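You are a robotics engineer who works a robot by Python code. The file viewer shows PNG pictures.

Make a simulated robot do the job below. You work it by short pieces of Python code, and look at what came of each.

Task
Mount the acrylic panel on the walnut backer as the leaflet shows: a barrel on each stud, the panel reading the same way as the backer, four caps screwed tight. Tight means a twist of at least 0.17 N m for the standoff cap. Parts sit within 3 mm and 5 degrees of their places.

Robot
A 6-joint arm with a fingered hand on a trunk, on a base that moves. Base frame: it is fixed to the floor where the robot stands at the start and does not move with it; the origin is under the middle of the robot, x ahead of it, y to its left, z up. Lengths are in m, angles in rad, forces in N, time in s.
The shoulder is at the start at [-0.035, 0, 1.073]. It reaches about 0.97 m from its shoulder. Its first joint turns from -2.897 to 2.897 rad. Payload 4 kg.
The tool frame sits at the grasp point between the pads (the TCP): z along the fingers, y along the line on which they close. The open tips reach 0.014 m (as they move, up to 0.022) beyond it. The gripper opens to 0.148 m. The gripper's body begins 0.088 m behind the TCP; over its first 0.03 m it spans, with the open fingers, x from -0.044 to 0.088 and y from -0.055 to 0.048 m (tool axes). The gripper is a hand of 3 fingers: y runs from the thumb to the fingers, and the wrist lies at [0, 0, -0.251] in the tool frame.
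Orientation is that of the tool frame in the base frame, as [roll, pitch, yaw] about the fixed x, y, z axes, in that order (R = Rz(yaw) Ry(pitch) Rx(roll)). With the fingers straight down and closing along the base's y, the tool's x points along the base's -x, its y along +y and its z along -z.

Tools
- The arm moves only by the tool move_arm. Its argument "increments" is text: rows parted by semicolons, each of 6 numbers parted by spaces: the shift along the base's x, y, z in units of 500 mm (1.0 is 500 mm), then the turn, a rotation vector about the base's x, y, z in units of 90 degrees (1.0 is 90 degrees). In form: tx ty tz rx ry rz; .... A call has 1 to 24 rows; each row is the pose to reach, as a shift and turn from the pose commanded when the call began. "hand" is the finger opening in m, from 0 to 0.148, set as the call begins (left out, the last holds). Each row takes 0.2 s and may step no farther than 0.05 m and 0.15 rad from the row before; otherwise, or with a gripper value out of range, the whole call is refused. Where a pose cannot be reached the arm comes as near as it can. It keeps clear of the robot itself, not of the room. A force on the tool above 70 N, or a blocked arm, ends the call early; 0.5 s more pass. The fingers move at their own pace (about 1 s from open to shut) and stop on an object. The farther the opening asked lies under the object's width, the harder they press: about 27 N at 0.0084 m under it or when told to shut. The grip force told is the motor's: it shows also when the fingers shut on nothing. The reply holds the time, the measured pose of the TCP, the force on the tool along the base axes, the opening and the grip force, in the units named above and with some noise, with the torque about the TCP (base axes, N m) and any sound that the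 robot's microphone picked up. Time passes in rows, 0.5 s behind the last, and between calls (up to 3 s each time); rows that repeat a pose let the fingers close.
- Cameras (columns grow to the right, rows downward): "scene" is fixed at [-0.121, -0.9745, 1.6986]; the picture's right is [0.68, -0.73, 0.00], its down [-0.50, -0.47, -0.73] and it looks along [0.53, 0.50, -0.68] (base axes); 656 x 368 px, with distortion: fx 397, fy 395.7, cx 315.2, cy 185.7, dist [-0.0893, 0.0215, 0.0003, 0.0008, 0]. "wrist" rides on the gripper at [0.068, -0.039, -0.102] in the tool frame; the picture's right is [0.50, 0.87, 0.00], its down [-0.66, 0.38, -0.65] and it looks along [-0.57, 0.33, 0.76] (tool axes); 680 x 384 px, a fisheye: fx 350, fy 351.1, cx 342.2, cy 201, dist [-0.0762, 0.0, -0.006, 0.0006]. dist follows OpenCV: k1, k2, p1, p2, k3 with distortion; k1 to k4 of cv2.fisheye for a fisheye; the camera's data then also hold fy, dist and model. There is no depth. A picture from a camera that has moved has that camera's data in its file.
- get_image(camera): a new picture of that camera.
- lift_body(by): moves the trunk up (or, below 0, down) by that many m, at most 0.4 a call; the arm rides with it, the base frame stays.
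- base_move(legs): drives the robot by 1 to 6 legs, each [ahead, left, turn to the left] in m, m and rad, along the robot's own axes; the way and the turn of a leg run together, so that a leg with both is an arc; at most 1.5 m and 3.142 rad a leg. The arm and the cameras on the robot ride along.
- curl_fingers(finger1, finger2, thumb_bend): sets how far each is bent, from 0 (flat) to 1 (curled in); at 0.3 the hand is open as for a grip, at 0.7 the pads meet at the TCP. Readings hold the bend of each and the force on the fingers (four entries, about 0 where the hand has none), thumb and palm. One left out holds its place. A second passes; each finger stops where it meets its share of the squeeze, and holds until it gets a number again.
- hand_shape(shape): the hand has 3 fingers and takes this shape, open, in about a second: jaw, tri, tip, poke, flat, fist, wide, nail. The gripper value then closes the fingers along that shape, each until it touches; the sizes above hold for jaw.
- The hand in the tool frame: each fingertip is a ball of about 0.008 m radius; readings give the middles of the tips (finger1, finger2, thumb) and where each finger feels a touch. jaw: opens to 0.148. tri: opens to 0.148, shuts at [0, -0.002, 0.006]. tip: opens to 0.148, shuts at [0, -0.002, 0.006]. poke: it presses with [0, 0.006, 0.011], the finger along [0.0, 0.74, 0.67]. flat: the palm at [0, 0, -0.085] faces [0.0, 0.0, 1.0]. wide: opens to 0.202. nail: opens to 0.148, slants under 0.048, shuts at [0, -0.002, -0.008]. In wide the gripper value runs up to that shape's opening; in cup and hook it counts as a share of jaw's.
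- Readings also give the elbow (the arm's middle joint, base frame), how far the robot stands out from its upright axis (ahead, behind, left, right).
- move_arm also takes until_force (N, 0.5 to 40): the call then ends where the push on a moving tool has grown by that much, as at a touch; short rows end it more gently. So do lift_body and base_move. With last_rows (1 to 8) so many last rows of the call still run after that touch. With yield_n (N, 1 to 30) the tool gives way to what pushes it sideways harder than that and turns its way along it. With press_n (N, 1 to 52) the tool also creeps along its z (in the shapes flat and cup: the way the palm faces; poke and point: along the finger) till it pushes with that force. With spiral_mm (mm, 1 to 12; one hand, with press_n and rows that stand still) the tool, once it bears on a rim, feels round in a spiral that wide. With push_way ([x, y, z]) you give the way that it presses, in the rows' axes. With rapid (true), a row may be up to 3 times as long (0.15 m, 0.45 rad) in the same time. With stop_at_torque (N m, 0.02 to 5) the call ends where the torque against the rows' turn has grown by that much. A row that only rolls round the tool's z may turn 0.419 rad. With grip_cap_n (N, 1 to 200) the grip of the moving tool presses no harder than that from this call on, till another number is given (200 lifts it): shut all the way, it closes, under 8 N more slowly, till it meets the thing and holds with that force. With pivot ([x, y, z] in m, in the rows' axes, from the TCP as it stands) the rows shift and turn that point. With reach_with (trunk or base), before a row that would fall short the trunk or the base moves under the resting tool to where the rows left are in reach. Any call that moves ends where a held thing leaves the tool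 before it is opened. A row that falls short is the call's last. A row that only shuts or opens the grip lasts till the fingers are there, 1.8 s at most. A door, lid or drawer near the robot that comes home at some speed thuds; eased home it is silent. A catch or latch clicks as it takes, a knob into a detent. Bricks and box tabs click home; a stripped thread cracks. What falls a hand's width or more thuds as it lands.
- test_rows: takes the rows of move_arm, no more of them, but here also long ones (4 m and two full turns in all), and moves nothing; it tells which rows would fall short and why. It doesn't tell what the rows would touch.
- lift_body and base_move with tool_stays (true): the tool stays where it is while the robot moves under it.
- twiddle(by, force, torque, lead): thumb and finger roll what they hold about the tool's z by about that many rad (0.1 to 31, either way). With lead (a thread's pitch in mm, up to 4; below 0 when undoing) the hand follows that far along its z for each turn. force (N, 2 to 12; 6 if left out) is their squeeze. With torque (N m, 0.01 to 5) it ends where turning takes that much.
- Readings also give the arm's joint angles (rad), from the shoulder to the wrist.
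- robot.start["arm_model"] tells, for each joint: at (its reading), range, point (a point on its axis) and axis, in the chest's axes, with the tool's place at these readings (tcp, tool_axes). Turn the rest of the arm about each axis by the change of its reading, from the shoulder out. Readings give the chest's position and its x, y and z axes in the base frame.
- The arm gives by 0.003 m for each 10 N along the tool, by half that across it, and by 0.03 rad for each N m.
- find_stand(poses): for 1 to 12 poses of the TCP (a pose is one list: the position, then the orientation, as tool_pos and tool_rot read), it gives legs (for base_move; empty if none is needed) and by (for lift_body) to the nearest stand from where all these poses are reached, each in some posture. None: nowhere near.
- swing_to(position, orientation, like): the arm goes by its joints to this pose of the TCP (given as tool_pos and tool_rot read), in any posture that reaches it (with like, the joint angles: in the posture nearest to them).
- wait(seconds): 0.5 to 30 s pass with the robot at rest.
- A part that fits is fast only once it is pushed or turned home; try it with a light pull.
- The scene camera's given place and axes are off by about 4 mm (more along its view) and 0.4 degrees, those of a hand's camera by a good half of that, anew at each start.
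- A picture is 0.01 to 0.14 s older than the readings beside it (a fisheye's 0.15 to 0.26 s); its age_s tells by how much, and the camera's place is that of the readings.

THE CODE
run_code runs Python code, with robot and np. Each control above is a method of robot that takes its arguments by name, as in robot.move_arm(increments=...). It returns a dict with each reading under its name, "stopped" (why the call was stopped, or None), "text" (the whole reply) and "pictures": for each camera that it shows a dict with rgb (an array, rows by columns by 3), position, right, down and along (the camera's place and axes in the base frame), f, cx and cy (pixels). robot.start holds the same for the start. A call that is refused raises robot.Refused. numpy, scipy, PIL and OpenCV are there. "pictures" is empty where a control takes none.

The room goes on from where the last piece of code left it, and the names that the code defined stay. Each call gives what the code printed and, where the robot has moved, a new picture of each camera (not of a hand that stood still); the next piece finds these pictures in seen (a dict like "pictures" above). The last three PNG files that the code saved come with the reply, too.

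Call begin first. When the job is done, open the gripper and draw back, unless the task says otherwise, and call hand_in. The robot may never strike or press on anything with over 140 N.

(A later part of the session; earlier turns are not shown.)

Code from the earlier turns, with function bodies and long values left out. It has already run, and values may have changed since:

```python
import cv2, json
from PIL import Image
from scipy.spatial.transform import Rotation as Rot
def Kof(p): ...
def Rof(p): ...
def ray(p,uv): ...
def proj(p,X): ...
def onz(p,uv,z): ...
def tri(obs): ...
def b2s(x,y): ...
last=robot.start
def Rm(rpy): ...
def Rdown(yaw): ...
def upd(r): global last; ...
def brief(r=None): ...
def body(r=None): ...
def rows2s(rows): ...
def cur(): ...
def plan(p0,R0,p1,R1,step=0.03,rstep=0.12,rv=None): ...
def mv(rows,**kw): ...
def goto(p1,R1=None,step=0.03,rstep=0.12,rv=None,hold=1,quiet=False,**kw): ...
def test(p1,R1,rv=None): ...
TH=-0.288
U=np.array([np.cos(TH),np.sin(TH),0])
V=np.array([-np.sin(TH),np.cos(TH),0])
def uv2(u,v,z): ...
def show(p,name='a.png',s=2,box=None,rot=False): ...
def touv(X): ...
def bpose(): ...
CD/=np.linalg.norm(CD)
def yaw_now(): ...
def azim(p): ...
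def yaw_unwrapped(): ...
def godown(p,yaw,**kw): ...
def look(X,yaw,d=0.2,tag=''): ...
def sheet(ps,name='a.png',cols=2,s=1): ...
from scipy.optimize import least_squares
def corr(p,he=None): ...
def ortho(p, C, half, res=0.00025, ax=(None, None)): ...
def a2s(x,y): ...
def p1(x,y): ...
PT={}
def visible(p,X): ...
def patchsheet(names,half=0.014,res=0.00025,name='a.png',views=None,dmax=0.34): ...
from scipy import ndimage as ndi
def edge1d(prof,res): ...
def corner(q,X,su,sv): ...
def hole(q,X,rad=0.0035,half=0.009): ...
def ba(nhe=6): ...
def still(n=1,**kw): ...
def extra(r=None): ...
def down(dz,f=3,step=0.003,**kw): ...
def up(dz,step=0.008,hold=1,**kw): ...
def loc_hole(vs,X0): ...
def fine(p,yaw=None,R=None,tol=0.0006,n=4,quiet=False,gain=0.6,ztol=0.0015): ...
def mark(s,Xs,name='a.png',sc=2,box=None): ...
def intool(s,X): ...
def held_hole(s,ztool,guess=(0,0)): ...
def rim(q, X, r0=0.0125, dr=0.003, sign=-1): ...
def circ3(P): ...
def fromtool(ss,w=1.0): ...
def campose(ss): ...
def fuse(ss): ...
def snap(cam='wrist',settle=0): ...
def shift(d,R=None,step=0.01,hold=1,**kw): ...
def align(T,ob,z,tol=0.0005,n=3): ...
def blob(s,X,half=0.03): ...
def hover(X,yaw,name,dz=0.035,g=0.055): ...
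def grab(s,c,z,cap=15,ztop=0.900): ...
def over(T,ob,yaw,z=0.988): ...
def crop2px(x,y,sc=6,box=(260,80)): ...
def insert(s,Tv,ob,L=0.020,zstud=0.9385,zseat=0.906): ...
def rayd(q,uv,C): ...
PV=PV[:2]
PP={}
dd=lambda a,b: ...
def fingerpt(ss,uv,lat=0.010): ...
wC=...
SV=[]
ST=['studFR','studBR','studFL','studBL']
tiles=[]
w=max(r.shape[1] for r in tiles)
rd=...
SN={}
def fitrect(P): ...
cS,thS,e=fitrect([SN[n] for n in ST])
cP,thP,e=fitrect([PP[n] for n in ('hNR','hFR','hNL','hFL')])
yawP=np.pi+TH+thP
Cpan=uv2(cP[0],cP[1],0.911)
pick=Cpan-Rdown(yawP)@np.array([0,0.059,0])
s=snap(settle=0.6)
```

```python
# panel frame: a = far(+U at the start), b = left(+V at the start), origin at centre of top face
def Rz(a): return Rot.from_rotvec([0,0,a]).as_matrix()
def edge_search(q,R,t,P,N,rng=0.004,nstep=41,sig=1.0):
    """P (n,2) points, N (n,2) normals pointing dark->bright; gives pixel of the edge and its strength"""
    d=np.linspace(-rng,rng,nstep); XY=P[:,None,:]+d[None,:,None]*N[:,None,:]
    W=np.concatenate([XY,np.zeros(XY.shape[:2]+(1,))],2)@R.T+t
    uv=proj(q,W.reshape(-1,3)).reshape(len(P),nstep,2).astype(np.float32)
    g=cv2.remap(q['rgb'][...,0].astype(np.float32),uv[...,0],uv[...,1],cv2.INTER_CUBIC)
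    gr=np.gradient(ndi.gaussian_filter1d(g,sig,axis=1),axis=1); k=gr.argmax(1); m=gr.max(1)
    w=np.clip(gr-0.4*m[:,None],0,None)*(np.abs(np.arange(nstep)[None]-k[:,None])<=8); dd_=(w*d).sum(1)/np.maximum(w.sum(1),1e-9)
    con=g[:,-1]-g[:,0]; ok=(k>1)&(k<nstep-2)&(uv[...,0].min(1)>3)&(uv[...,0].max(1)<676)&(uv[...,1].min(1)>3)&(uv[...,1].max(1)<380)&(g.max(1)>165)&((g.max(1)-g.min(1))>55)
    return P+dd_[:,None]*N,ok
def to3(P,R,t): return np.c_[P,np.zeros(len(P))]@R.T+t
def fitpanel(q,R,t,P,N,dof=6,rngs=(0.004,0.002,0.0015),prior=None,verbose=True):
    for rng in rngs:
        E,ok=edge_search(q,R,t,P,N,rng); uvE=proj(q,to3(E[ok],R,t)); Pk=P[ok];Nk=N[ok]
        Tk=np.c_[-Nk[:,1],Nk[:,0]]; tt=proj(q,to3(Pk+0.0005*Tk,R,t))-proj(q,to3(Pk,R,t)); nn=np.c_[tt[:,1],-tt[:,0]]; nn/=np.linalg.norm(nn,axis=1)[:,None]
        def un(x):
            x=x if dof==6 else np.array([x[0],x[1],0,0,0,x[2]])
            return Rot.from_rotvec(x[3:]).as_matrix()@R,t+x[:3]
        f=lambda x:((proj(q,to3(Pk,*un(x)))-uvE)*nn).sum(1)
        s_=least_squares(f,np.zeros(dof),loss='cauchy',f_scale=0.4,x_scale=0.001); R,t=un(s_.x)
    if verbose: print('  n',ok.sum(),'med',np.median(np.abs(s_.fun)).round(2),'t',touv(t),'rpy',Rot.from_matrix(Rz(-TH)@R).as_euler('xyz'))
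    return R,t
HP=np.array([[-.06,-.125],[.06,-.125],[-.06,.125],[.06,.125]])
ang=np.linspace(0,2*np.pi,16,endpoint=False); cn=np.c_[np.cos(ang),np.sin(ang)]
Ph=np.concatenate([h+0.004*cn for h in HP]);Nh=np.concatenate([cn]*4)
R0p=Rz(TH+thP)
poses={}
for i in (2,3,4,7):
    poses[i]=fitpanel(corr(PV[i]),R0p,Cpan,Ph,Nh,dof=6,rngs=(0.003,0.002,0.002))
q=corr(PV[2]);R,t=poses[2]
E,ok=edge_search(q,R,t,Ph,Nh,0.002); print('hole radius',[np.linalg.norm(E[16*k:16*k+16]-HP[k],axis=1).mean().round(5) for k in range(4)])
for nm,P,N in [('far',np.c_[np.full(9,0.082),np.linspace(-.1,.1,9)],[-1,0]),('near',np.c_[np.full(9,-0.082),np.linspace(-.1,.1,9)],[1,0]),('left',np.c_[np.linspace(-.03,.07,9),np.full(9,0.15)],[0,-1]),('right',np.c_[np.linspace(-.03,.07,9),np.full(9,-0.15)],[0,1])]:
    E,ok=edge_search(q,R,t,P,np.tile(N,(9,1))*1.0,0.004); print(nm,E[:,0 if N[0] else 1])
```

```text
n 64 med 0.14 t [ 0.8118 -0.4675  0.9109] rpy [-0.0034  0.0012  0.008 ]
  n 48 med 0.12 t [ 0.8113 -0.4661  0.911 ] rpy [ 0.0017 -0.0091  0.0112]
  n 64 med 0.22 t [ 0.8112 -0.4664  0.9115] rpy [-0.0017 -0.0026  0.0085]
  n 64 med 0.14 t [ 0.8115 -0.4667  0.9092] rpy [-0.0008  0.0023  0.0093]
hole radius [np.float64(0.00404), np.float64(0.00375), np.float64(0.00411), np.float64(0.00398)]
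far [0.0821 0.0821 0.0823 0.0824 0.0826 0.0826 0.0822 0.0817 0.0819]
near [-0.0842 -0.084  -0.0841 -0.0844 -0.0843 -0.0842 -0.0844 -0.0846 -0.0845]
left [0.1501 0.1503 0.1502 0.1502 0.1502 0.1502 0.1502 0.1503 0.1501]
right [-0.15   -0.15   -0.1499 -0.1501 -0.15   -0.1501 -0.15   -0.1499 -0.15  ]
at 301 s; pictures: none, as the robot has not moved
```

```python
def panel_ortho(q,R,t,res=0.00025):
    a=np.arange(-0.09,0.09+res/2,res);b=np.arange(-0.158,0.158+res/2,res);A,B=np.meshgrid(a,b,indexing='ij')
    uv=proj(q,to3(np.c_[A.ravel(),B.ravel()],R,t)).reshape(A.shape+(2,)).astype(np.float32)
    return cv2.remap(q['rgb'],uv[...,0],uv[...,1],cv2.INTER_CUBIC),a,b
o,a_,b_=panel_ortho(corr(PV[2]),*poses[2])
g=ndi.gaussian_filter(o[...,0].astype(np.float32),2); ed=cv2.Canny(g.astype(np.uint8),20,40); ga,gb=np.gradient(g)
ii,jj=np.nonzero(ed); m=(np.abs(a_[ii])<0.07)&(b_[jj]>-0.113)&(b_[jj]<0.11)&(np.hypot(ga,gb)[ii,jj]>8); ii,jj=ii[m][::9],jj[m][::9]
Pt=np.c_[a_[ii],b_[jj]];Nt=np.c_[ga[ii,jj],gb[ii,jj]];Nt/=np.linalg.norm(Nt,axis=1)[:,None]
Pt,ok=edge_search(corr(PV[2]),*poses[2],Pt,Nt,0.0015);Pt=Pt[ok];Nt=Nt[ok]
# outline: sides that face away from the hand camera show no side wall
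def line(p0,p1,n,N): return np.linspace(p0,p1,n),np.tile(N,(n,1))*1.0
OL=[line([0.082,-.145],[0.082,.145],60,[-1,0]),line([-0.082,-.145],[-0.082,.145],60,[1,0]),line([-.078,.15],[.078,.15],30,[0,-1]),line([-.078,-.15],[.078,-.15],30,[0,1])]
def model(q,R,t):
    c=R.T@(q['position']-t); use=[c[0]<0.082,c[0]>-0.082,c[1]<0.15,c[1]>-0.15]
    return np.concatenate([Pt,Ph]+[o[0] for o,u_ in zip(OL,use) if u_]),np.concatenate([Nt,Nh]+[o[1] for o,u_ in zip(OL,use) if u_])
def track(ss,R,t,**kw):
    q=corr(ss); return fitpanel(q,R,t,*model(q,R,t),**kw)
print(len(Pt))
for i in (2,3,4,5,6,7): track(PV[i],R0p,Cpan)
Rp,tp=track(s,R0p,Cpan)
def inhand(ss,R,t):
    Rt=Rm(ss['tool_rot']); return Rt.T@R,Rt.T@(t-ss['tool_pos'])
def showin(ss,R,t):
    Ri,ti=inhand(ss,R,t); print('  in hand t',ti*1000,'rot',Rot.from_matrix(Ri@Rdown(np.pi)).as_rotvec()); return Ri,ti
Ri,ti=showin(s,Rp,tp)
d=Rm(s['tool_rot'])@np.array([ti[0],ti[1]-0.059,0]); d[2]=0.915-s['tool_pos'][2]; print(d)
shift(d,step=0.008,until_force=3); s=snap(settle=0.5); Rp,tp=track(s,R0p,Cpan); Ri,ti=showin(s,Rp,tp); brief(); print(last['fingertips'])
```

```text
886
  n 1063 med 0.04 t [ 0.8118 -0.4675  0.9109] rpy [-0.0033  0.001   0.0082]
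  n 1044 med 0.26 t [ 0.8111 -0.4659  0.9112] rpy [-0.0008 -0.0057  0.0101]
  n 982 med 0.26 t [ 0.811  -0.4661  0.9117] rpy [-0.0001 -0.0034  0.0085]
  n 795 med 0.24 t [ 0.811  -0.4665  0.9112] rpy [-0.003  -0.0053  0.0091]
  n 785 med 0.31 t [ 0.8105 -0.4673  0.9095] rpy [0.0022 0.004  0.0089]
  n 825 med 0.21 t [ 0.8114 -0.4666  0.9094] rpy [-0.002   0.0035  0.008 ]
  n 995 med 0.27 t [ 0.8112 -0.4666  0.9117] rpy [-0.0031  0.0012  0.0095]
  in hand t [-0.171  58.8185 33.1622] rot [ 0.0073  0.0065 -0.0045]
[ 0.0001 -0.0002 -0.0297]
  n 903 med 0.29 t [ 0.8117 -0.4659  0.9114] rpy [-0.0022  0.0018  0.0083]
  in hand t [ 0.4266 59.6194  4.1205] rot [ 0.0069  0.0067 -0.0044]
t 302.8 pos [0.6301, -0.7345, 0.915] rot [3.136, 0.005, 2.858] F [-0.6, -0.1, -0.4] T [0.01, -0.01, -0.04] gap 0.1801 grip 0.0 stop None
[[0.0979, 0.0567, -0.0141], [-0.0971, 0.056, -0.0128], [0.0003, -0.1123, -0.0142]]
at 303 s; pictures: scene, wrist
```

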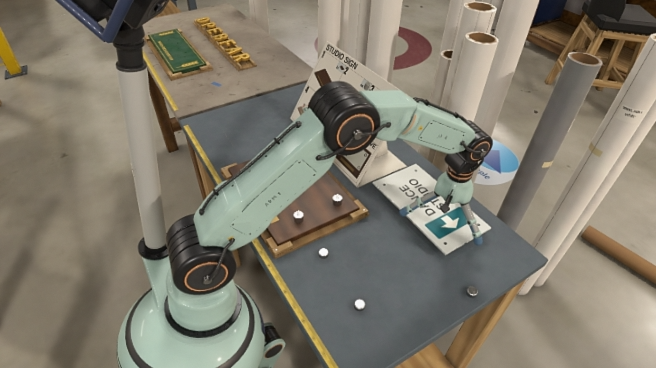

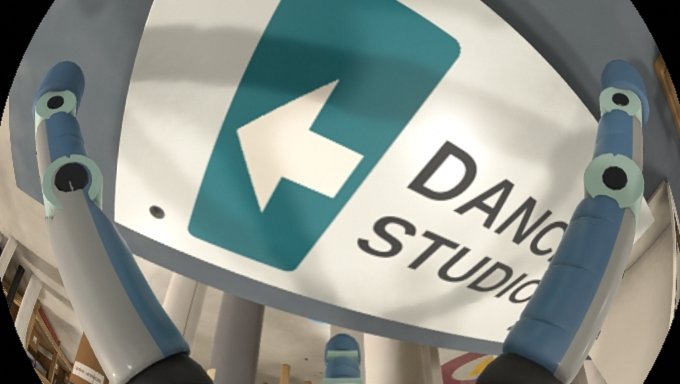

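```python
r=down(0.0165,f=2.5,step=0.002); brief(); print(extra())
s=snap(settle=0.5); Rp,tp=track(s,Rp,tp); Ri,ti=showin(s,Rp,tp)
def curl(**kw):
    r=upd(robot.curl_fingers(**kw)); ft=np.array(r['fingertips'])
    print(kw,'bend',r['bend'],'r',np.hypot(ft[:,0],ft[:,1]),'z',ft[:,2],'ff',r['finger forces'],'grip',r['gripper_force'],extra(),r['stopped']); return r
if not r['stopped']:
    curl(finger1=0.06,finger2=0.06,thumb_bend=0.06)
    curl(finger1=0.10,finger2=0.10,thumb_bend=0.09)
    s=snap(); Rp,tp=track(s,Rp,tp); Ri,ti=showin(s,Rp,tp)
```

```text
t 305.0 pos [0.6302, -0.7351, 0.8984] rot [3.136, 0.005, 2.858] F [0.8, 0.2, -0.1] T [-0.02, 0.06, -0.01] gap 0.1801 grip 0.0 stop None
["joints allow a turn about the tool's z of: [4.712, -1.222]"]
  n 790 med 0.3 t [ 0.8122 -0.4666  0.9116] rpy [-0.001   0.0026  0.0084]
  in hand t [  0.4337  59.9118 -12.4909] rot [ 0.006   0.0069 -0.0044]
{'finger1': 0.06, 'finger2': 0.06, 'thumb_bend': 0.06} bend [0.06, 0.06, 0.07] r [0.1088 0.1091 0.1083] z [-0.0104 -0.0109 -0.01  ] ff [0.0, 0.1, 0.0, 0.0, 0.0, 0.1] grip 0.1 ['mean force: [0.11, 0.31, 0.31]'] None
{'finger1': 0.1, 'finger2': 0.1, 'thumb_bend': 0.09} bend [0.1, 0.08, 0.06] r [0.1041 0.1063 0.1053] z [-0.0074 -0.0088 -0.0093] ff [2.9, 0.9, 0.1, 0.0, 0.1, 0.0] grip 2.1 ['mean force: [-0.18, 0.58, 0.97]', 'touch: [[0.0811, 0.0506, -0.0118], [-0.0839, 0.052, -0.0125], -]'] None
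  n 755 med 0.31 t [ 0.811  -0.4669  0.9117] rpy [-0.0029  0.005   0.0098]
  in hand t [  0.2018  59.3625 -11.2263] rot [ 0.0101  0.0075 -0.0062]
at 308 s; pictures: scene, wrist
```

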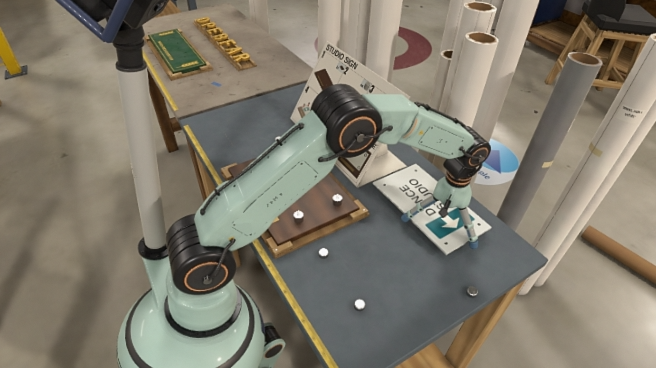

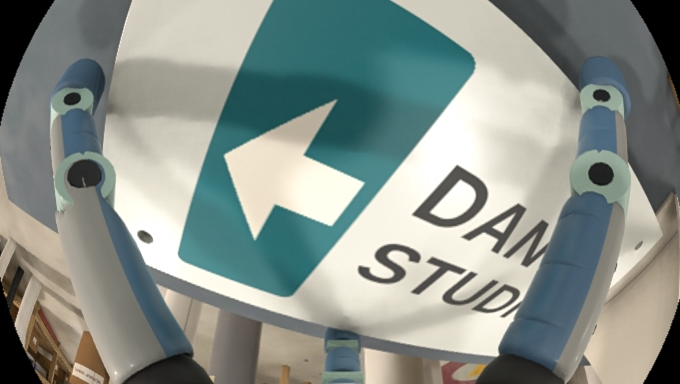

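```python
curl(thumb_bend=0.12)
curl(finger1=0.13,finger2=0.13)
curl(finger1=0.18,finger2=0.18)
s=snap(); Rp,tp=track(s,Rp,tp); Ri,ti=showin(s,Rp,tp)
```

```text
{'thumb_bend': 0.12} bend [0.09, 0.1, 0.06] r [0.1064 0.1045 0.102 ] z [-0.0077 -0.0074 -0.0057] ff [2.8, 4.1, 0.0, 0.0, 0.2, 0.0] grip 3.7 ['mean force: [0.75, 0.0, 2.55]', 'touch: [[0.0818, 0.0513, -0.0118], [-0.0819, 0.0503, -0.0109], -]'] None
{'finger1': 0.13, 'finger2': 0.13} bend [0.09, 0.1, 0.06] r [0.1046 0.1045 0.102 ] z [-0.0079 -0.0074 -0.0057] ff [2.9, 5.0, 0.0, 0.1, 0.2, 0.1] grip 4.2 ['mean force: [1.51, -0.05, 3.11]', 'touch: [[0.0821, 0.0497, -0.0113], [-0.0829, 0.0499, -0.0109], -]'] None
{'finger1': 0.18, 'finger2': 0.18} bend [0.1, 0.11, 0.06] r [0.1038 0.1037 0.102 ] z [-0.0073 -0.0065 -0.0057] ff [5.0, 5.9, 0.1, 0.0, 0.9, 0.1] grip 6.3 ['mean force: [1.25, 0.7, 3.87]', 'touch: [[0.0819, 0.0492, -0.0119], [-0.0823, 0.0483, -0.0093], [-0.0006, -0.0924, -0.0123]]'] None
  n 756 med 0.29 t [ 0.8115 -0.4666  0.9113] rpy [-0.0025  0.0035  0.0101]
  in hand t [ -0.276   58.4118 -10.3826] rot [ 0.0131  0.009  -0.0059]
at 311 s; pictures: scene, wrist
```

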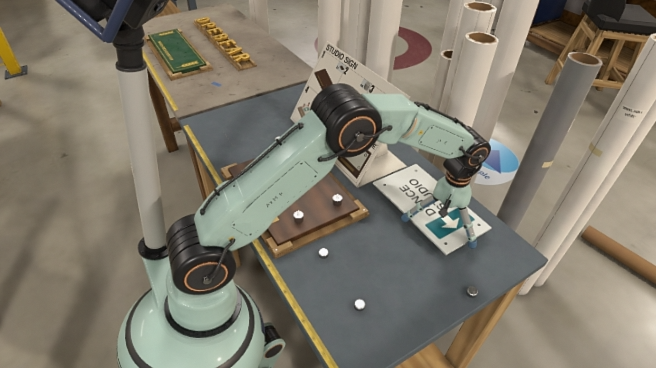

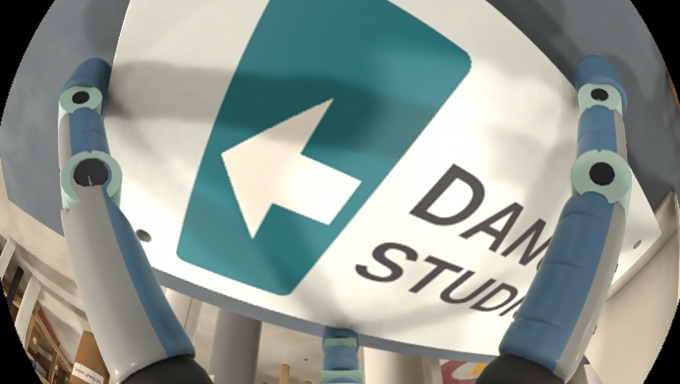

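```python
r=still(1,grip_cap_n=200); print(r['shape'],r['finger forces'])
curl(thumb_bend=0.15)
curl(finger1=0.3,finger2=0.3)
r=still(4); print(r['finger forces'],r['gripper_force'],extra())
s=snap(); Rp,tp=track(s,Rp,tp); Ri,ti=showin(s,Rp,tp)
```

```text
fingers [5.1, 6.0, 0.0, 0.0, 0.8, 0.1]
{'thumb_bend': 0.15} bend [0.1, 0.11, 0.05] r [0.1044 0.1032 0.1001] z [-0.0073 -0.0072 -0.0055] ff [5.3, 6.1, 0.1, 0.0, 2.7, 0.1] grip 6.9 ['mean force: [1.38, 0.7, 4.82]', 'touch: [[0.0823, 0.0496, -0.012], [-0.0826, 0.0494, -0.0099], [0.0005, -0.0923, -0.0118]]'] None
{'finger1': 0.3, 'finger2': 0.3} bend [0.11, 0.11, 0.05] r [0.1031 0.1025 0.1013] z [-0.0059 -0.0072 -0.0052] ff [6.8, 7.2, 0.0, 0.0, 2.8, 0.1] grip 8.6 ['mean force: [0.78, 0.23, 5.0]', 'touch: [[0.0814, 0.0491, -0.0112], [-0.0821, 0.049, -0.0107], [-0.0004, -0.0916, -0.0126]]'] None
[6.7, 7.4, 0.1, 0.1, 2.9, 0.0] 8.4 ['mean force: [1.1, 1.01, 5.37]', 'touch: [[0.0815, 0.0487, -0.0101], [-0.0825, 0.0488, -0.0105], [-0.0008, -0.0924, -0.0127]]', "joints allow a turn about the tool's z of: [4.712, -1.222]"]
  n 750 med 0.32 t [ 0.8122 -0.4674  0.9108] rpy [-0.0024  0.002   0.0098]
  in hand t [-0.2322 58.596  -9.7027] rot [ 0.0137  0.0086 -0.0061]
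at 314 s; pictures: scene, wrist
```

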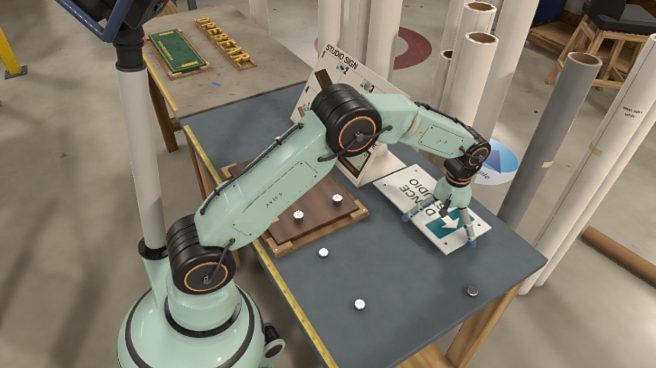

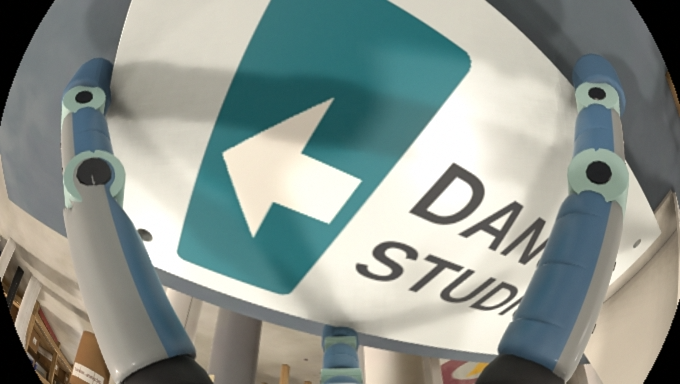

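```python
curl(finger1=0.6,finger2=0.6)
r=still(4); print(r['finger forces'],r['gripper_force'],extra()[:2])
for k in range(3):
    r=up(0.003,step=0.001,hold=3); print('up',r['tool_pos'],r['finger forces'],extra()[:2],r['stopped'])
    s=snap(); Rp,tp=track(s,Rp,tp); Ri,ti=showin(s,Rp,tp)
    if r['stopped']: break
```

```text
{'finger1': 0.6, 'finger2': 0.6} bend [0.11, 0.11, 0.05] r [0.1033 0.1025 0.1013] z [-0.0062 -0.0072 -0.0052] ff [7.3, 7.8, 0.0, 0.0, 3.0, 0.1] grip 9.1 ['mean force: [0.93, 0.98, 5.57]', 'touch: [[0.082, 0.0487, -0.0107], [-0.0827, 0.049, -0.0099], [0.0001, -0.0921, -0.0124]]'] None
[7.4, 7.7, 0.0, 0.0, 3.0, 0.0] 9.1 ['mean force: [0.69, 0.92, 5.66]', 'touch: [[0.0822, 0.0492, -0.0108], [-0.0825, 0.0487, -0.0103], [0.0, -0.0915, -0.0117]]']
up [0.6305, -0.7334, 0.9007] [7.2, 7.7, 0.1, 0.1, 3.2, 0.0] ['mean force: [0.03, 0.29, 2.79]', 'touch: [[0.0825, 0.0489, -0.0103], [-0.0818, 0.0487, -0.0087], [-0.0004, -0.0925, -0.0108]]'] None
  n 767 med 0.3 t [ 0.8122 -0.4667  0.9104] rpy [-0.003   0.0018  0.0104]
  in hand t [-0.0763 58.3311 -9.1061] rot [ 0.0132  0.0096 -0.0067]
up [0.6299, -0.736, 0.9049] [6.7, 6.8, 0.0, 0.0, 2.5, 0.1] ['mean force: [-0.18, 0.27, -1.4]', 'touch: [[0.0827, 0.0484, -0.0072], [-0.0826, 0.0474, -0.007], [0.0001, -0.0925, -0.008]]'] None
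  n 775 med 0.32 t [ 0.8122 -0.4691  0.9114] rpy [-0.003  0.002  0.012]
  in hand t [ 0.4422 57.5297 -6.2656] rot [ 0.0073  0.0078 -0.0074]
up [0.6307, -0.7357, 0.9084] [5.8, 5.9, 0.1, 0.0, 1.4, 0.0] ['mean force: [0.09, 0.28, -1.41]', 'touch: [[0.0824, 0.0479, -0.0038], [-0.0806, 0.0477, -0.0028], [0.0004, -0.0929, -0.0044]]'] None
  n 797 med 0.29 t [ 0.8122 -0.4687  0.9113] rpy [-0.0015  0.0003  0.0114]
  in hand t [ 0.6282 57.4121 -2.9192] rot [ 0.0063  0.0078 -0.0064]
at 319 s; pictures: scene, wrist
```

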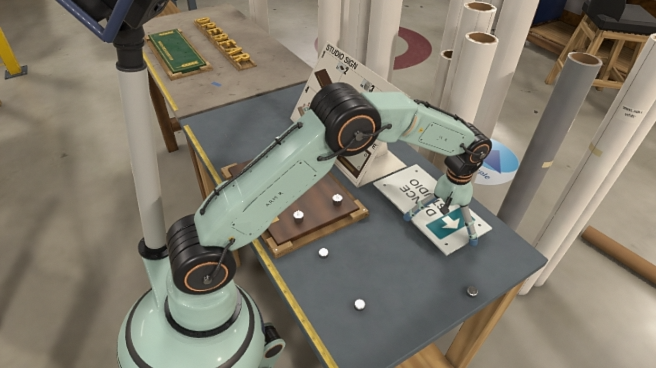

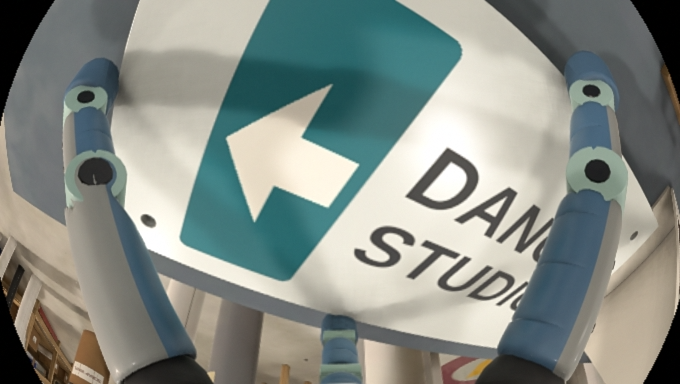

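```python
def rep(r=None):
    r=r or last; ft=np.array(r['fingertips'])
    print(r['shape'],'gap',r['finger_gap'],'r',np.hypot(ft[:,0],ft[:,1]),'z',ft[:,2],'ff',r['finger forces'],'grip',r['gripper_force'],[e for e in extra(r) if not e.startswith('joints')])
r=still(3,hand=0.202,grip_cap_n=200); rep()
s=snap(settle=0.5); Rp,tp=track(s,Rp,tp); Ri,ti=showin(s,Rp,tp)
d=Rm(s['tool_rot'])@(ti-np.array([0,0.063,-0.008])); print(d); shift(d,step=0.002,until_force=3)
s=snap(settle=0.5); Rp,tp=track(s,Rp,tp); Ri,ti=showin(s,Rp,tp)
for g in (0.188,0.182,0.176):
    r=still(4,hand=g); rep()
s=snap(); Rp,tp=track(s,Rp,tp); Ri,ti=showin(s,Rp,tp)
```

```text
wide gap 0.202 r [0.107  0.1043 0.1095] z [-0.0079 -0.0072 -0.0146] ff [0.0, 0.0, 0.0, 0.1, 0.1, 0.1] grip 0.1 ['mean force: [-0.12, 0.48, 0.15]']
  n 785 med 0.3 t [ 0.8127 -0.4691  0.9112] rpy [-0.0023  0.0008  0.0123]
  in hand t [ 0.5419 57.2059 -3.0585] rot [ 0.0083  0.0049 -0.0074]
[-0.0021 -0.0054 -0.005 ]
  n 721 med 0.3 t [ 0.8121 -0.4686  0.912 ] rpy [-0.0023 -0.0004  0.0122]
  in hand t [-1.2117 63.6017 -8.4292] rot [ 0.0079  0.0037 -0.0069]
wide gap 0.1894 r [0.1025 0.1025 0.103 ] z [-0.0081 -0.0068 -0.0087] ff [3.1, 2.6, 0.0, 0.1, 0.0, 0.0] grip 0.0 ['mean force: [0.53, 0.6, 1.01]', 'touch: [[0.082, 0.05, -0.0093], [-0.0816, 0.0499, -0.0083], -]']
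wide gap 0.1857 r [0.1017 0.1005 0.0957] z [-0.0063 -0.0057 -0.0042] ff [8.7, 8.8, 0.0, 0.0, 2.7, 0.0] grip 12.9 ['mean force: [-0.13, 0.74, 2.17]', 'touch: [[0.0835, 0.0477, -0.0084], [-0.0807, 0.0483, -0.0079], [0.0007, -0.0885, -0.0072]]']
wide gap 0.1826 r [0.1003 0.0987 0.0932] z [-0.0057 -0.0053 -0.0026] ff [17.1, 16.9, 0.0, 0.1, 8.1, 0.1] grip 19.9 ['mean force: [-0.82, -1.7, 4.77]', 'touch: [[0.0835, 0.0479, -0.0076], [-0.0805, 0.0469, -0.0068], [-0.0001, -0.088, -0.0058]]']
  n 791 med 0.31 t [ 0.8108 -0.4693  0.9108] rpy [-0.0003  0.002   0.005 ]
  in hand t [ 0.4129 62.9362 -5.4875] rot [0.0139 0.0051 0.0004]
at 328 s; pictures: scene, wrist
```

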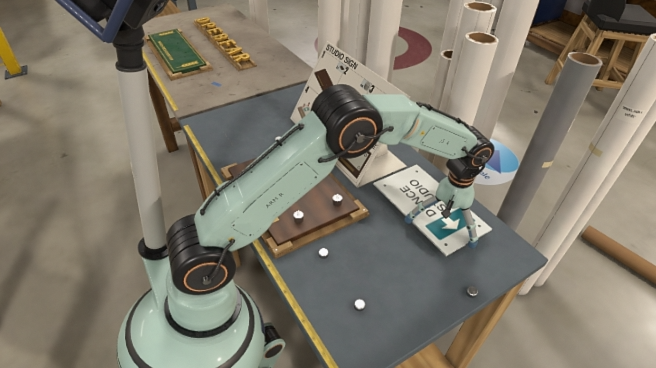

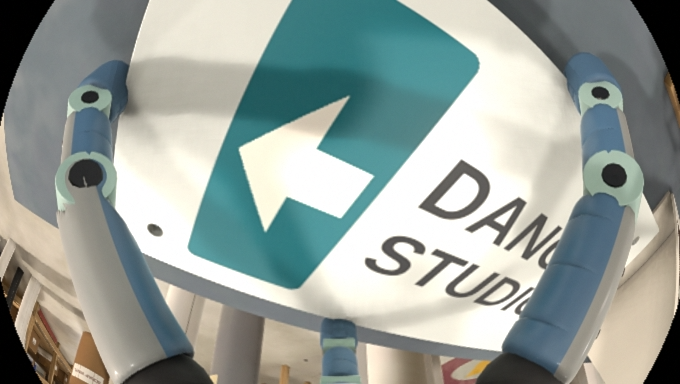

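```python
for k in range(4):
    r=up(0.002,step=0.001,hold=3); rep()
    s=snap(); Rp,tp=track(s,Rp,tp); Ri,ti=showin(s,Rp,tp)
    if r['stopped'] or ti[2]>0.0: print(r['stopped']); break
```

```text
wide gap 0.1835 r [0.0993 0.0987 0.0926] z [-0.0067 -0.0053 -0.0025] ff [19.9, 20.0, 0.0, 0.1, 7.7, 0.1] grip 23.5 ['mean force: [0.09, -1.0, 2.43]', 'touch: [[0.0822, 0.0476, -0.0059], [-0.0827, 0.0467, -0.0053], [-0.0001, -0.0875, -0.0053]]']
  n 801 med 0.3 t [ 0.8103 -0.4679  0.9112] rpy [-0.0009  0.0026  0.0044]
  in hand t [ 0.3316 63.6772 -4.8245] rot [0.0158 0.0039 0.0011]
wide gap 0.1823 r [0.0993 0.0987 0.093 ] z [-0.0051 -0.0053 -0.0023] ff [21.0, 20.8, 0.0, 0.0, 6.4, 0.1] grip 21.8 ['mean force: [0.32, -0.15, 0.91]', 'touch: [[0.0822, 0.0479, -0.0057], [-0.0819, 0.0473, -0.0056], [0.0007, -0.0871, -0.0048]]']
  n 806 med 0.31 t [ 0.8103 -0.4678  0.9111] rpy [-0.0011  0.003   0.0045]
  in hand t [ 0.2828 63.7357 -4.4176] rot [0.0153 0.0042 0.001 ]
wide gap 0.1833 r [0.0993 0.0981 0.0912] z [-0.0051 -0.0046 -0.0033] ff [23.7, 23.5, 0.0, 0.0, 7.6, 0.0] grip 22.8 ['mean force: [-0.25, 0.32, -1.39]', 'touch: [[0.0818, 0.048, -0.0047], [-0.0819, 0.047, -0.0038], [0.0005, -0.0867, -0.0053]]']
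  n 814 med 0.27 t [ 0.8103 -0.4691  0.9127] rpy [-0.0125  0.001   0.0039]
  in hand t [ 0.3137 63.5059 -3.5467] rot [0.0228 0.0036 0.0014]
wide gap 0.1834 r [0.0993 0.0981 0.0938] z [-0.0051 -0.0046 -0.003 ] ff [21.6, 21.5, 0.0, 0.0, 3.2, 0.1] grip 22.0 ['mean force: [-0.2, -0.13, -1.84]', 'touch: [[0.0824, 0.0481, -0.0031], [-0.0817, 0.0464, -0.0038], [-0.001, -0.0866, -0.0047]]']
  n 801 med 0.29 t [ 0.8117 -0.4679  0.9134] rpy [-0.0205  0.0029  0.0054]
  in hand t [ 0.3417 63.2923 -3.0567] rot [0.0269 0.0045 0.0012]
at 334 s; pictures: scene, wrist
```

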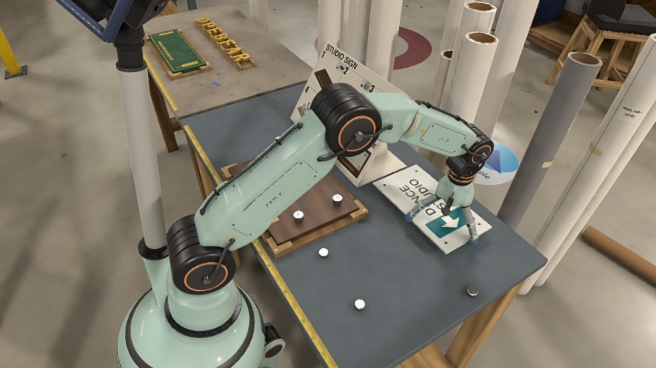

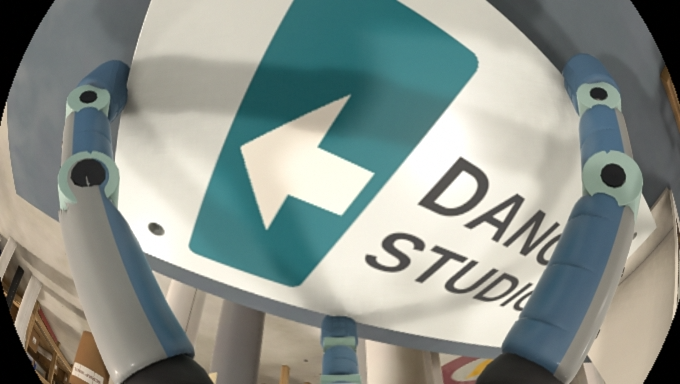

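```python
for k in range(4):
    r=upd(robot.wait(seconds=2)); rep()
    s=snap(); Rp,tp=track(s,Rp,tp); Ri,ti=showin(s,Rp,tp)
```

```text
wide gap 0.1833 r [0.0977 0.0979 0.0922] z [-0.0047 -0.0046 -0.0027] ff [18.5, 21.1, 0.0, 0.1, 5.7, 0.0] grip 23.9 ['mean force: [-0.09, -0.46, -1.44]', 'touch: [[0.0829, 0.0478, -0.0016], [-0.0807, 0.0464, -0.0036], [0.0, -0.0865, -0.0042]]']
  n 814 med 0.3 t [ 0.8107 -0.4676  0.9138] rpy [-0.0192  0.0035  0.0043]
  in hand t [ 0.3916 63.4288 -2.6309] rot [0.0291 0.004  0.0012]
wide gap 0.1685 r [0.0955 0.0918 0.0939] z [-0.0025 -0.0012 -0.0004] ff [6.3, 0.0, 0.0, 0.0, 1.2, 0.0] grip 0.1 ['mean force: [4.25, -0.01, 20.29]', 'touch: [[0.0806, 0.049, 0.0035], -, [0.0, -0.0865, -0.0037]]']
  n 170 med 0.56 t [ 0.8116 -0.4683  0.9136] rpy [-0.0177 -0.0399 -0.0125]
  in hand t [ 0.4205 64.7665 -0.3806] rot [ 0.0283 -0.05    0.0144]
wide gap 0.1774 r [0.0967 0.0958 0.0954] z [-0.0035 -0.0024 -0.0033] ff [5.1, 0.0, 0.1, 0.0, 0.1, 0.0] grip 0.0 ['mean force: [1.59, -0.51, 4.87]', 'touch: [[0.0833, 0.0479, 0.0016], -, -]']
  n 154 med 0.54 t [ 0.8111 -0.4684  0.9124] rpy [ 0.0028 -0.0223 -0.0329]
  in hand t [ 0.5412 62.7925  0.2416] rot [ 0.0108 -0.0296  0.0345]
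wide gap 0.1767 r [0.0965 0.0958 0.0954] z [-0.003  -0.0024 -0.0033] ff [5.3, 0.1, 0.0, 0.0, 0.0, 0.0] grip 0.0 ['mean force: [0.96, 0.1, 5.29]', 'touch: [[0.0832, 0.0476, 0.0018], -, -]']
  n 149 med 0.4 t [ 0.8093 -0.4684  0.914 ] rpy [ 0.0094 -0.0402 -0.0352]
  in hand t [ 2.141  62.7577 -1.266 ] rot [ 0.0048 -0.049   0.0368]
at 342 s; pictures: scene, wrist
```

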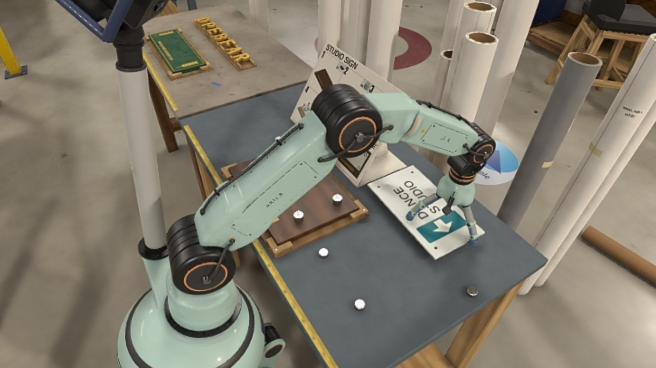

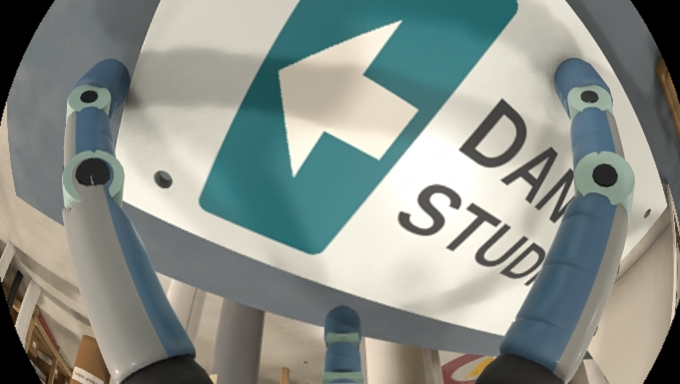

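```python
r=up(0.012,step=0.002); rep(); r=up(0.07,step=0.01); still(2,hand=0.202)
s=snap(settle=0.6)
def search_panel(ss,R,t,du=np.arange(-0.05,0.021,0.005),dv=np.arange(-0.02,0.021,0.005),dth=np.arange(-0.15,0.151,0.025)):
    q=corr(ss); g=ndi.gaussian_filter(q['rgb'][...,0].astype(np.float32),1.5); best=[]
    P=Pt[::3];N=Nt[::3]
    for a in du:
        for b in dv:
            for th in dth:
                R2=Rz(th)@R;t2=t+a*U+b*V
                u1=proj(q,to3(P+0.002*N,R2,t2)).astype(np.float32);u0=proj(q,to3(P-0.002*N,R2,t2)).astype(np.float32)
                best.append((float((cv2.remap(g,u1[:,:1],u1[:,1:],1)-cv2.remap(g,u0[:,:1],u0[:,1:],1)).mean()),a,b,th))
    b=max(best); print(b); return Rz(b[3])@R,t+b[1]*U+b[2]*V
Rp,tp=search_panel(s,R0p,Cpan); Rp,tp=track(s,Rp,tp,rngs=(0.004,0.004,0.002,0.0015))
show(seen['scene'] if False else snap('scene'),'a.png',5,(340,140,520,280))
```

```text
wide gap 0.1773 r [0.0947 0.0958 0.0954] z [-0.0028 -0.0024 -0.0033] ff [2.8, 0.0, 0.1, 0.1, 0.1, 0.0] grip 0.0 ['touch: [[0.0824, 0.0469, 0.0041], -, -]', 'stopped in row 2: the held thing left the tool; the commanded pose is now the measured one']
(113.55410766601562, np.float64(-0.025000000000000015), np.float64(3.469446951953614e-18), np.float64(-0.05000000000000002))
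  n 946 med 0.25 t [ 0.7874 -0.4675  0.9113] rpy [-0.0033  0.0005 -0.0362]
at 347 s; pictures: scene, wrist, a.png
```

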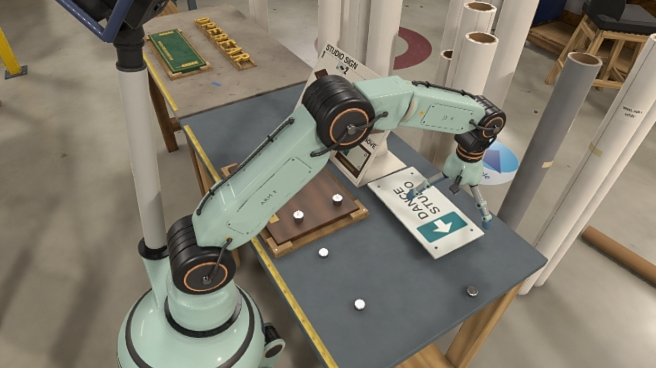

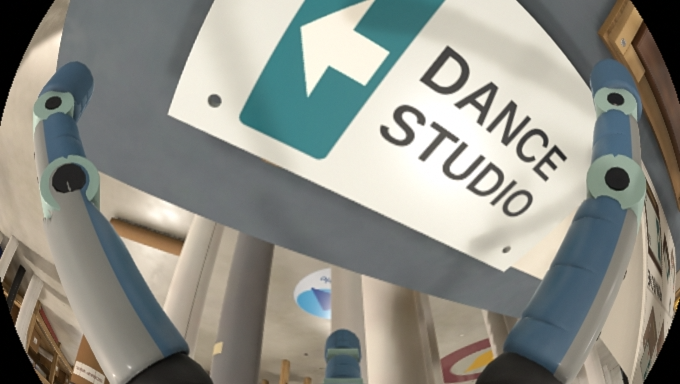

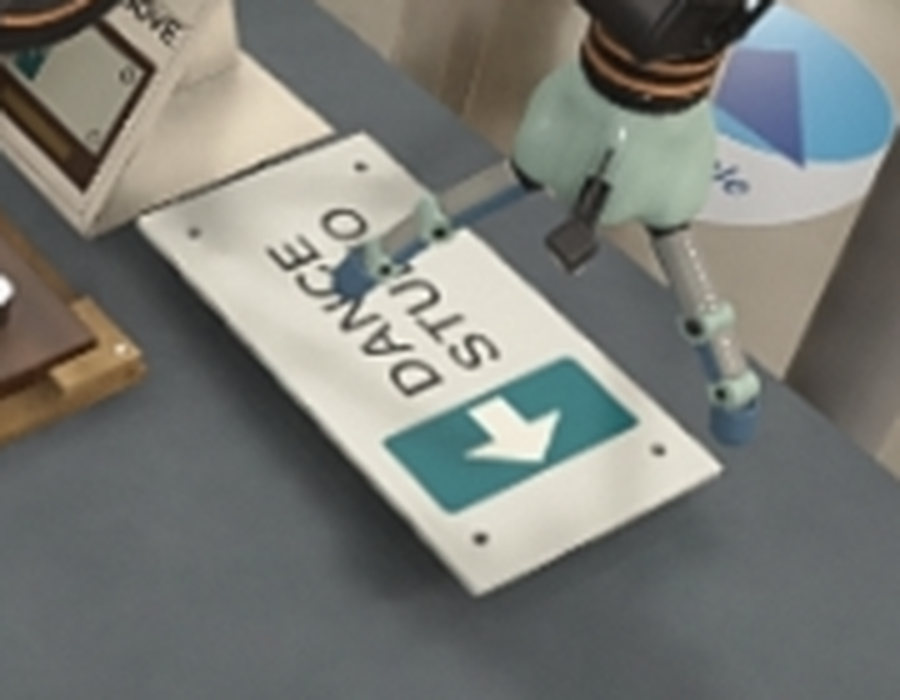

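```python
def panel_yaw(R): return np.arctan2(R[1,0],R[0,0])
def seat_hand(Rp,tp,yin=0.066,zin=-0.0145,flip=0):
    upd(robot.curl_fingers(finger1=0,finger2=0,thumb_bend=0))
    y=panel_yaw(Rp)+np.pi; y0=yaw_unwrapped(); y+=2*np.pi*np.round((y0-y)/(2*np.pi))
    p=tp-Rdown(y)@np.array([0,yin,0.025]); godown(p,y,quiet=True)
    s=snap(settle=0.5); Rp,tp=track(s,Rp,tp); Ri,ti=showin(s,Rp,tp)
    shift(Rm(s['tool_rot'])@(ti-np.array([0,yin,0.001])),step=0.006,until_force=3)
    s=snap(settle=0.5); Rp,tp=track(s,Rp,tp); Ri,ti=showin(s,Rp,tp)
    r=shift(Rm(s['tool_rot'])@(ti-np.array([0,yin,zin])),step=0.002,until_force=3); print(r['stopped'])
    s=snap(settle=0.5); Rp,tp=track(s,Rp,tp); Ri,ti=showin(s,Rp,tp); rep()
    return Rp,tp
Rp,tp=seat_hand(Rp,tp)
```

```text
n 984 med 0.25 t [ 0.7865 -0.4669  0.9108] rpy [-0.0023  0.0001 -0.0353]
  in hand t [-0.422  63.5959 24.5219] rot [ 0.0022  0.0006 -0.001 ]
  n 865 med 0.29 t [ 0.788  -0.4669  0.9115] rpy [-0.002   0.0001 -0.0357]
  in hand t [ 0.4888 66.7575  1.7059] rot [ 0.0016  0.0007 -0.0007]
None
  n 746 med 0.3 t [ 0.7874 -0.4677  0.9114] rpy [-0.0033 -0.0006 -0.0372]
  in hand t [ -0.1801  66.3595 -14.5956] rot [ 0.002  -0.     -0.0002]
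fingers gap 0.178 r [0.1109 0.1111 0.1118] z [-0.013  -0.013  -0.0146] ff [0.0, 0.0, 0.0, 0.1, 0.1, 0.0] grip 0.0 ['mean force: [0.1, 0.0, 0.16]']
at 354 s; pictures: scene, wrist
```

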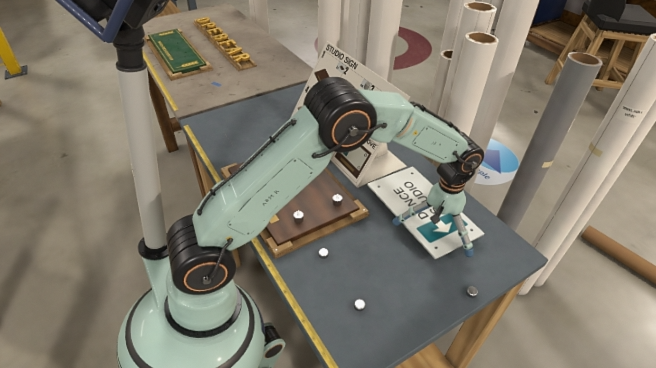

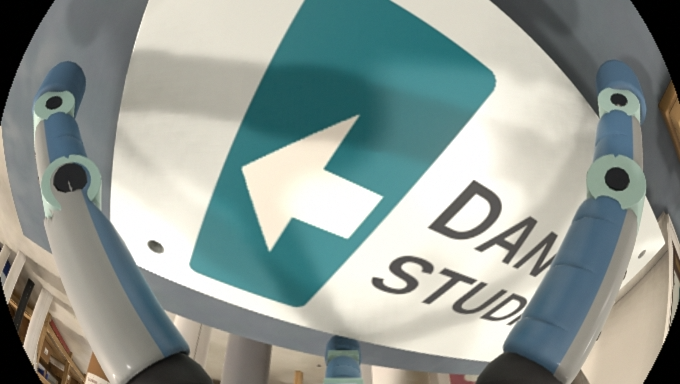

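```python
def track_in(Ri,ti,**kw):
    s=snap(); Rt=Rm(s['tool_rot']); R,t=track(s,Rt@Ri,s['tool_pos']+Rt@ti,rngs=(0.004,0.003,0.0015),**kw); Ri,ti=showin(s,R,t); return s,R,t,Ri,ti
def touches():
    for e in extra():
        if e.startswith('touch'): return eval(e[6:].replace(' -,',' None,').replace('[-,','[None,').replace(' -]',' None]'))
    return [None]*3
def worst():
    T_=touches(); return max([t_[2] if t_ else 1 for t_ in T_[:2]])
s=snap(); Ri,ti=inhand(s,Rp,tp)
r=still(2,hand=0.194); rep()
r=still(4,hand=0.177); rep(); print(r['t'])
s,Rp,tp,Ri,ti=track_in(Ri,ti)
r=up(0.012,step=0.003,hold=2); rep(); print(r['t'],r['stopped'])
s,Rp,tp,Ri,ti=track_in(Ri,ti)
for k in range(7):
    if ti[2]>-0.0062 or worst()>-0.0055: break
    r=upd(robot.wait(seconds=1)); rep(); print(r['t']); s,Rp,tp,Ri,ti=track_in(Ri,ti)
r=shift([0,0,-max(0.002,tp[2]-0.911+0.002)],step=0.003,hold=0); rep()
r=still(2,hand=0.202); upd(robot.curl_fingers(finger1=0,finger2=0,thumb_bend=0)); rep()
s,Rp,tp,Ri,ti=track_in(Ri,ti)
```

```text
wide gap 0.1916 r [0.1057 0.1042 0.1046] z [-0.0083 -0.0089 -0.0097] ff [1.5, 1.9, 0.0, 0.0, 0.1, 0.0] grip 0.0 ['mean force: [0.32, 0.17, 1.04]', 'touch: [[0.0827, 0.0512, -0.0143], [-0.0816, 0.0495, -0.0155], -]']
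wide gap 0.1838 r [0.1015 0.1012 0.0878] z [-0.0062 -0.0065 -0.0003] ff [17.3, 17.0, 0.1, 0.1, 7.6, 0.0] grip 20.8 ['mean force: [-0.58, -1.75, 4.9]', 'touch: [[0.0811, 0.0467, -0.012], [-0.082, 0.0467, -0.0108], [0.0, -0.0829, -0.009]]']
356.7
  n 748 med 0.31 t [ 0.7878 -0.4673  0.9109] rpy [-0.003   0.0022 -0.0375]
  in hand t [  0.2193  67.5567 -10.3964] rot [0.0127 0.004  0.0006]
wide gap 0.1841 r [0.1008 0.0991 0.0858] z [-0.0052 -0.0046  0.0013] ff [21.5, 21.8, 0.1, 0.0, 5.8, 0.0] grip 22.6 ['mean force: [0.31, -0.09, -1.53]', 'touch: [[0.082, 0.0479, -0.007], [-0.081, 0.0477, -0.0074], [-0.0001, -0.0808, -0.0051]]']
358.4 None
  n 771 med 0.29 t [ 0.7875 -0.4646  0.9137] rpy [-0.0333  0.001  -0.038 ]
  in hand t [ 0.0706 69.5888 -5.6809] rot [ 0.0359 -0.0002  0.0014]
wide gap 0.1844 r [0.1005 0.0991 0.0869] z [-0.0055 -0.0046  0.    ] ff [21.6, 22.0, 0.0, 0.0, 4.7, 0.0] grip 23.6 ['touch: [[0.0821, 0.0476, -0.0061], [-0.0816, 0.0481, -0.0074], [-0.0001, -0.0806, -0.0041]]']
fingers gap 0.1792 r [0.112  0.112  0.1121] z [-0.0138 -0.014  -0.0144] ff [0.0, 0.2, 0.0, 0.1, 0.0, 0.0] grip 0.0 ['mean force: [0.22, -0.13, 0.13]']
  n 803 med 0.31 t [ 0.7876 -0.4641  0.9111] rpy [-0.0033 -0.0004 -0.038 ]
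  in hand t [ 0.0692 69.3905 -6.7192] rot [0.0021 0.0001 0.002 ]
at 362 s; pictures: scene, wrist
```

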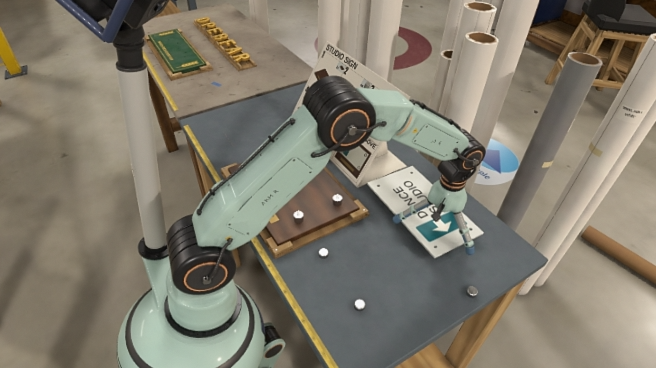

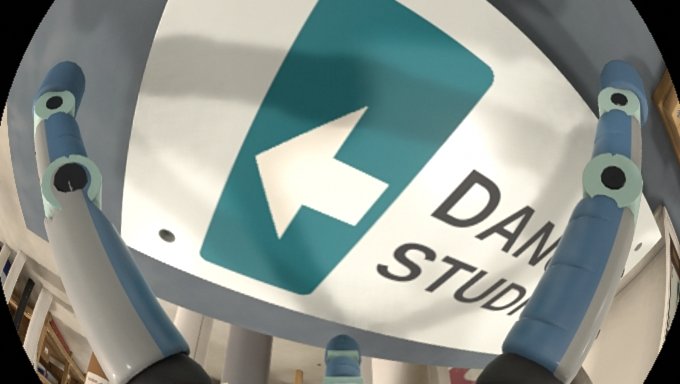

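```python
up(0.09,step=0.015)
godown(uv2(0.60,-0.60,1.05),2.33,quiet=True)
CUR=[]
for b in (0.4,0.5,0.6,0.7,0.75,0.8,0.85,0.9,0.95,1.0):
    r=upd(robot.curl_fingers(finger1=0.3,finger2=0.3,thumb_bend=b)); r=still(1); print('thumb',b,r['bend'],r['fingertips'][2],r['finger forces']); CUR.append(('t',b,snap()))
for b in (0.5,0.6,0.7,0.8,0.9,1.0):
    r=upd(robot.curl_fingers(finger1=b,finger2=0.3,thumb_bend=0.3)); r=still(1); print('f1',b,r['bend'],r['fingertips'][0],r['finger forces']); CUR.append(('f',b,snap()))
sheet([CUR[i][2] for i in (3,5,7,9,13,15)])
upd(robot.curl_fingers(finger1=0.3,finger2=0.3,thumb_bend=0.3));
```

```text
thumb 0.4 [0.29, 0.3, 0.32] [-0.0007, -0.0769, 0.006] [0.0, 0.0, 0.0, 0.0, 0.0, 0.0]
thumb 0.5 [0.29, 0.3, 0.5] [-0.0006, -0.042, 0.0044] [0.0, 0.0, 0.1, 0.0, 0.0, 0.0]
thumb 0.6 [0.29, 0.3, 0.6] [-0.0005, -0.026, 0.0064] [0.0, 0.1, 0.0, 0.1, 0.1, 0.0]
thumb 0.7 [0.29, 0.3, 0.7] [0.0004, -0.0082, 0.006] [0.1, 0.0, 0.0, 0.0, 0.0, 0.1]
thumb 0.75 [0.29, 0.3, 0.75] [-0.0003, 0.0011, -0.0005] [0.0, 0.1, 0.0, 0.0, 0.0, 0.0]
thumb 0.8 [0.29, 0.3, 0.81] [0.0003, 0.0094, -0.0054] [0.0, 0.0, 0.0, 0.0, 0.0, 0.0]
thumb 0.85 [0.29, 0.3, 0.85] [0.0, 0.0149, -0.0119] [0.0, 0.1, 0.0, 0.1, 0.1, 0.1]
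thumb 0.9 [0.29, 0.3, 0.94] [-0.0005, 0.0228, -0.026] [0.0, 0.0, 0.0, 0.0, 0.1, 0.0]
thumb 0.95 [0.29, 0.3, 0.99] [0.0002, 0.0251, -0.0348] [0.0, 0.1, 0.0, 0.0, 0.0, 0.1]
thumb 1.0 [0.29, 0.3, 1.0] [-0.0007, 0.0272, -0.0427] [0.1, 0.0, 0.0, 0.0, 0.0, 0.0]
f1 0.5 [0.5, 0.3, 0.31] [0.039, 0.0224, 0.0062] [0.1, 0.0, 0.0, 0.0, 0.1, 0.1]
f1 0.6 [0.6, 0.3, 0.31] [0.0228, 0.0129, 0.0061] [0.0, 0.0, 0.0, 0.0, 0.0, 0.0]
f1 0.7 [0.7, 0.3, 0.3] [0.0074, 0.0038, 0.0061] [0.0, 0.0, 0.0, 0.0, 0.1, 0.0]
f1 0.8 [0.8, 0.3, 0.3] [-0.0076, -0.0038, -0.0073] [0.0, 0.0, 0.1, 0.1, 0.0, 0.0]
f1 0.9 [0.9, 0.3, 0.31] [-0.0142, -0.0091, -0.0258] [0.0, 0.0, 0.1, 0.0, 0.0, 0.0]
f1 1.0 [1.0, 0.3, 0.31] [-0.0174, -0.0115, -0.0455] [0.0, 0.1, 0.1, 0.1, 0.1, 0.0]
at 390 s; pictures: scene, wrist, a.png
```

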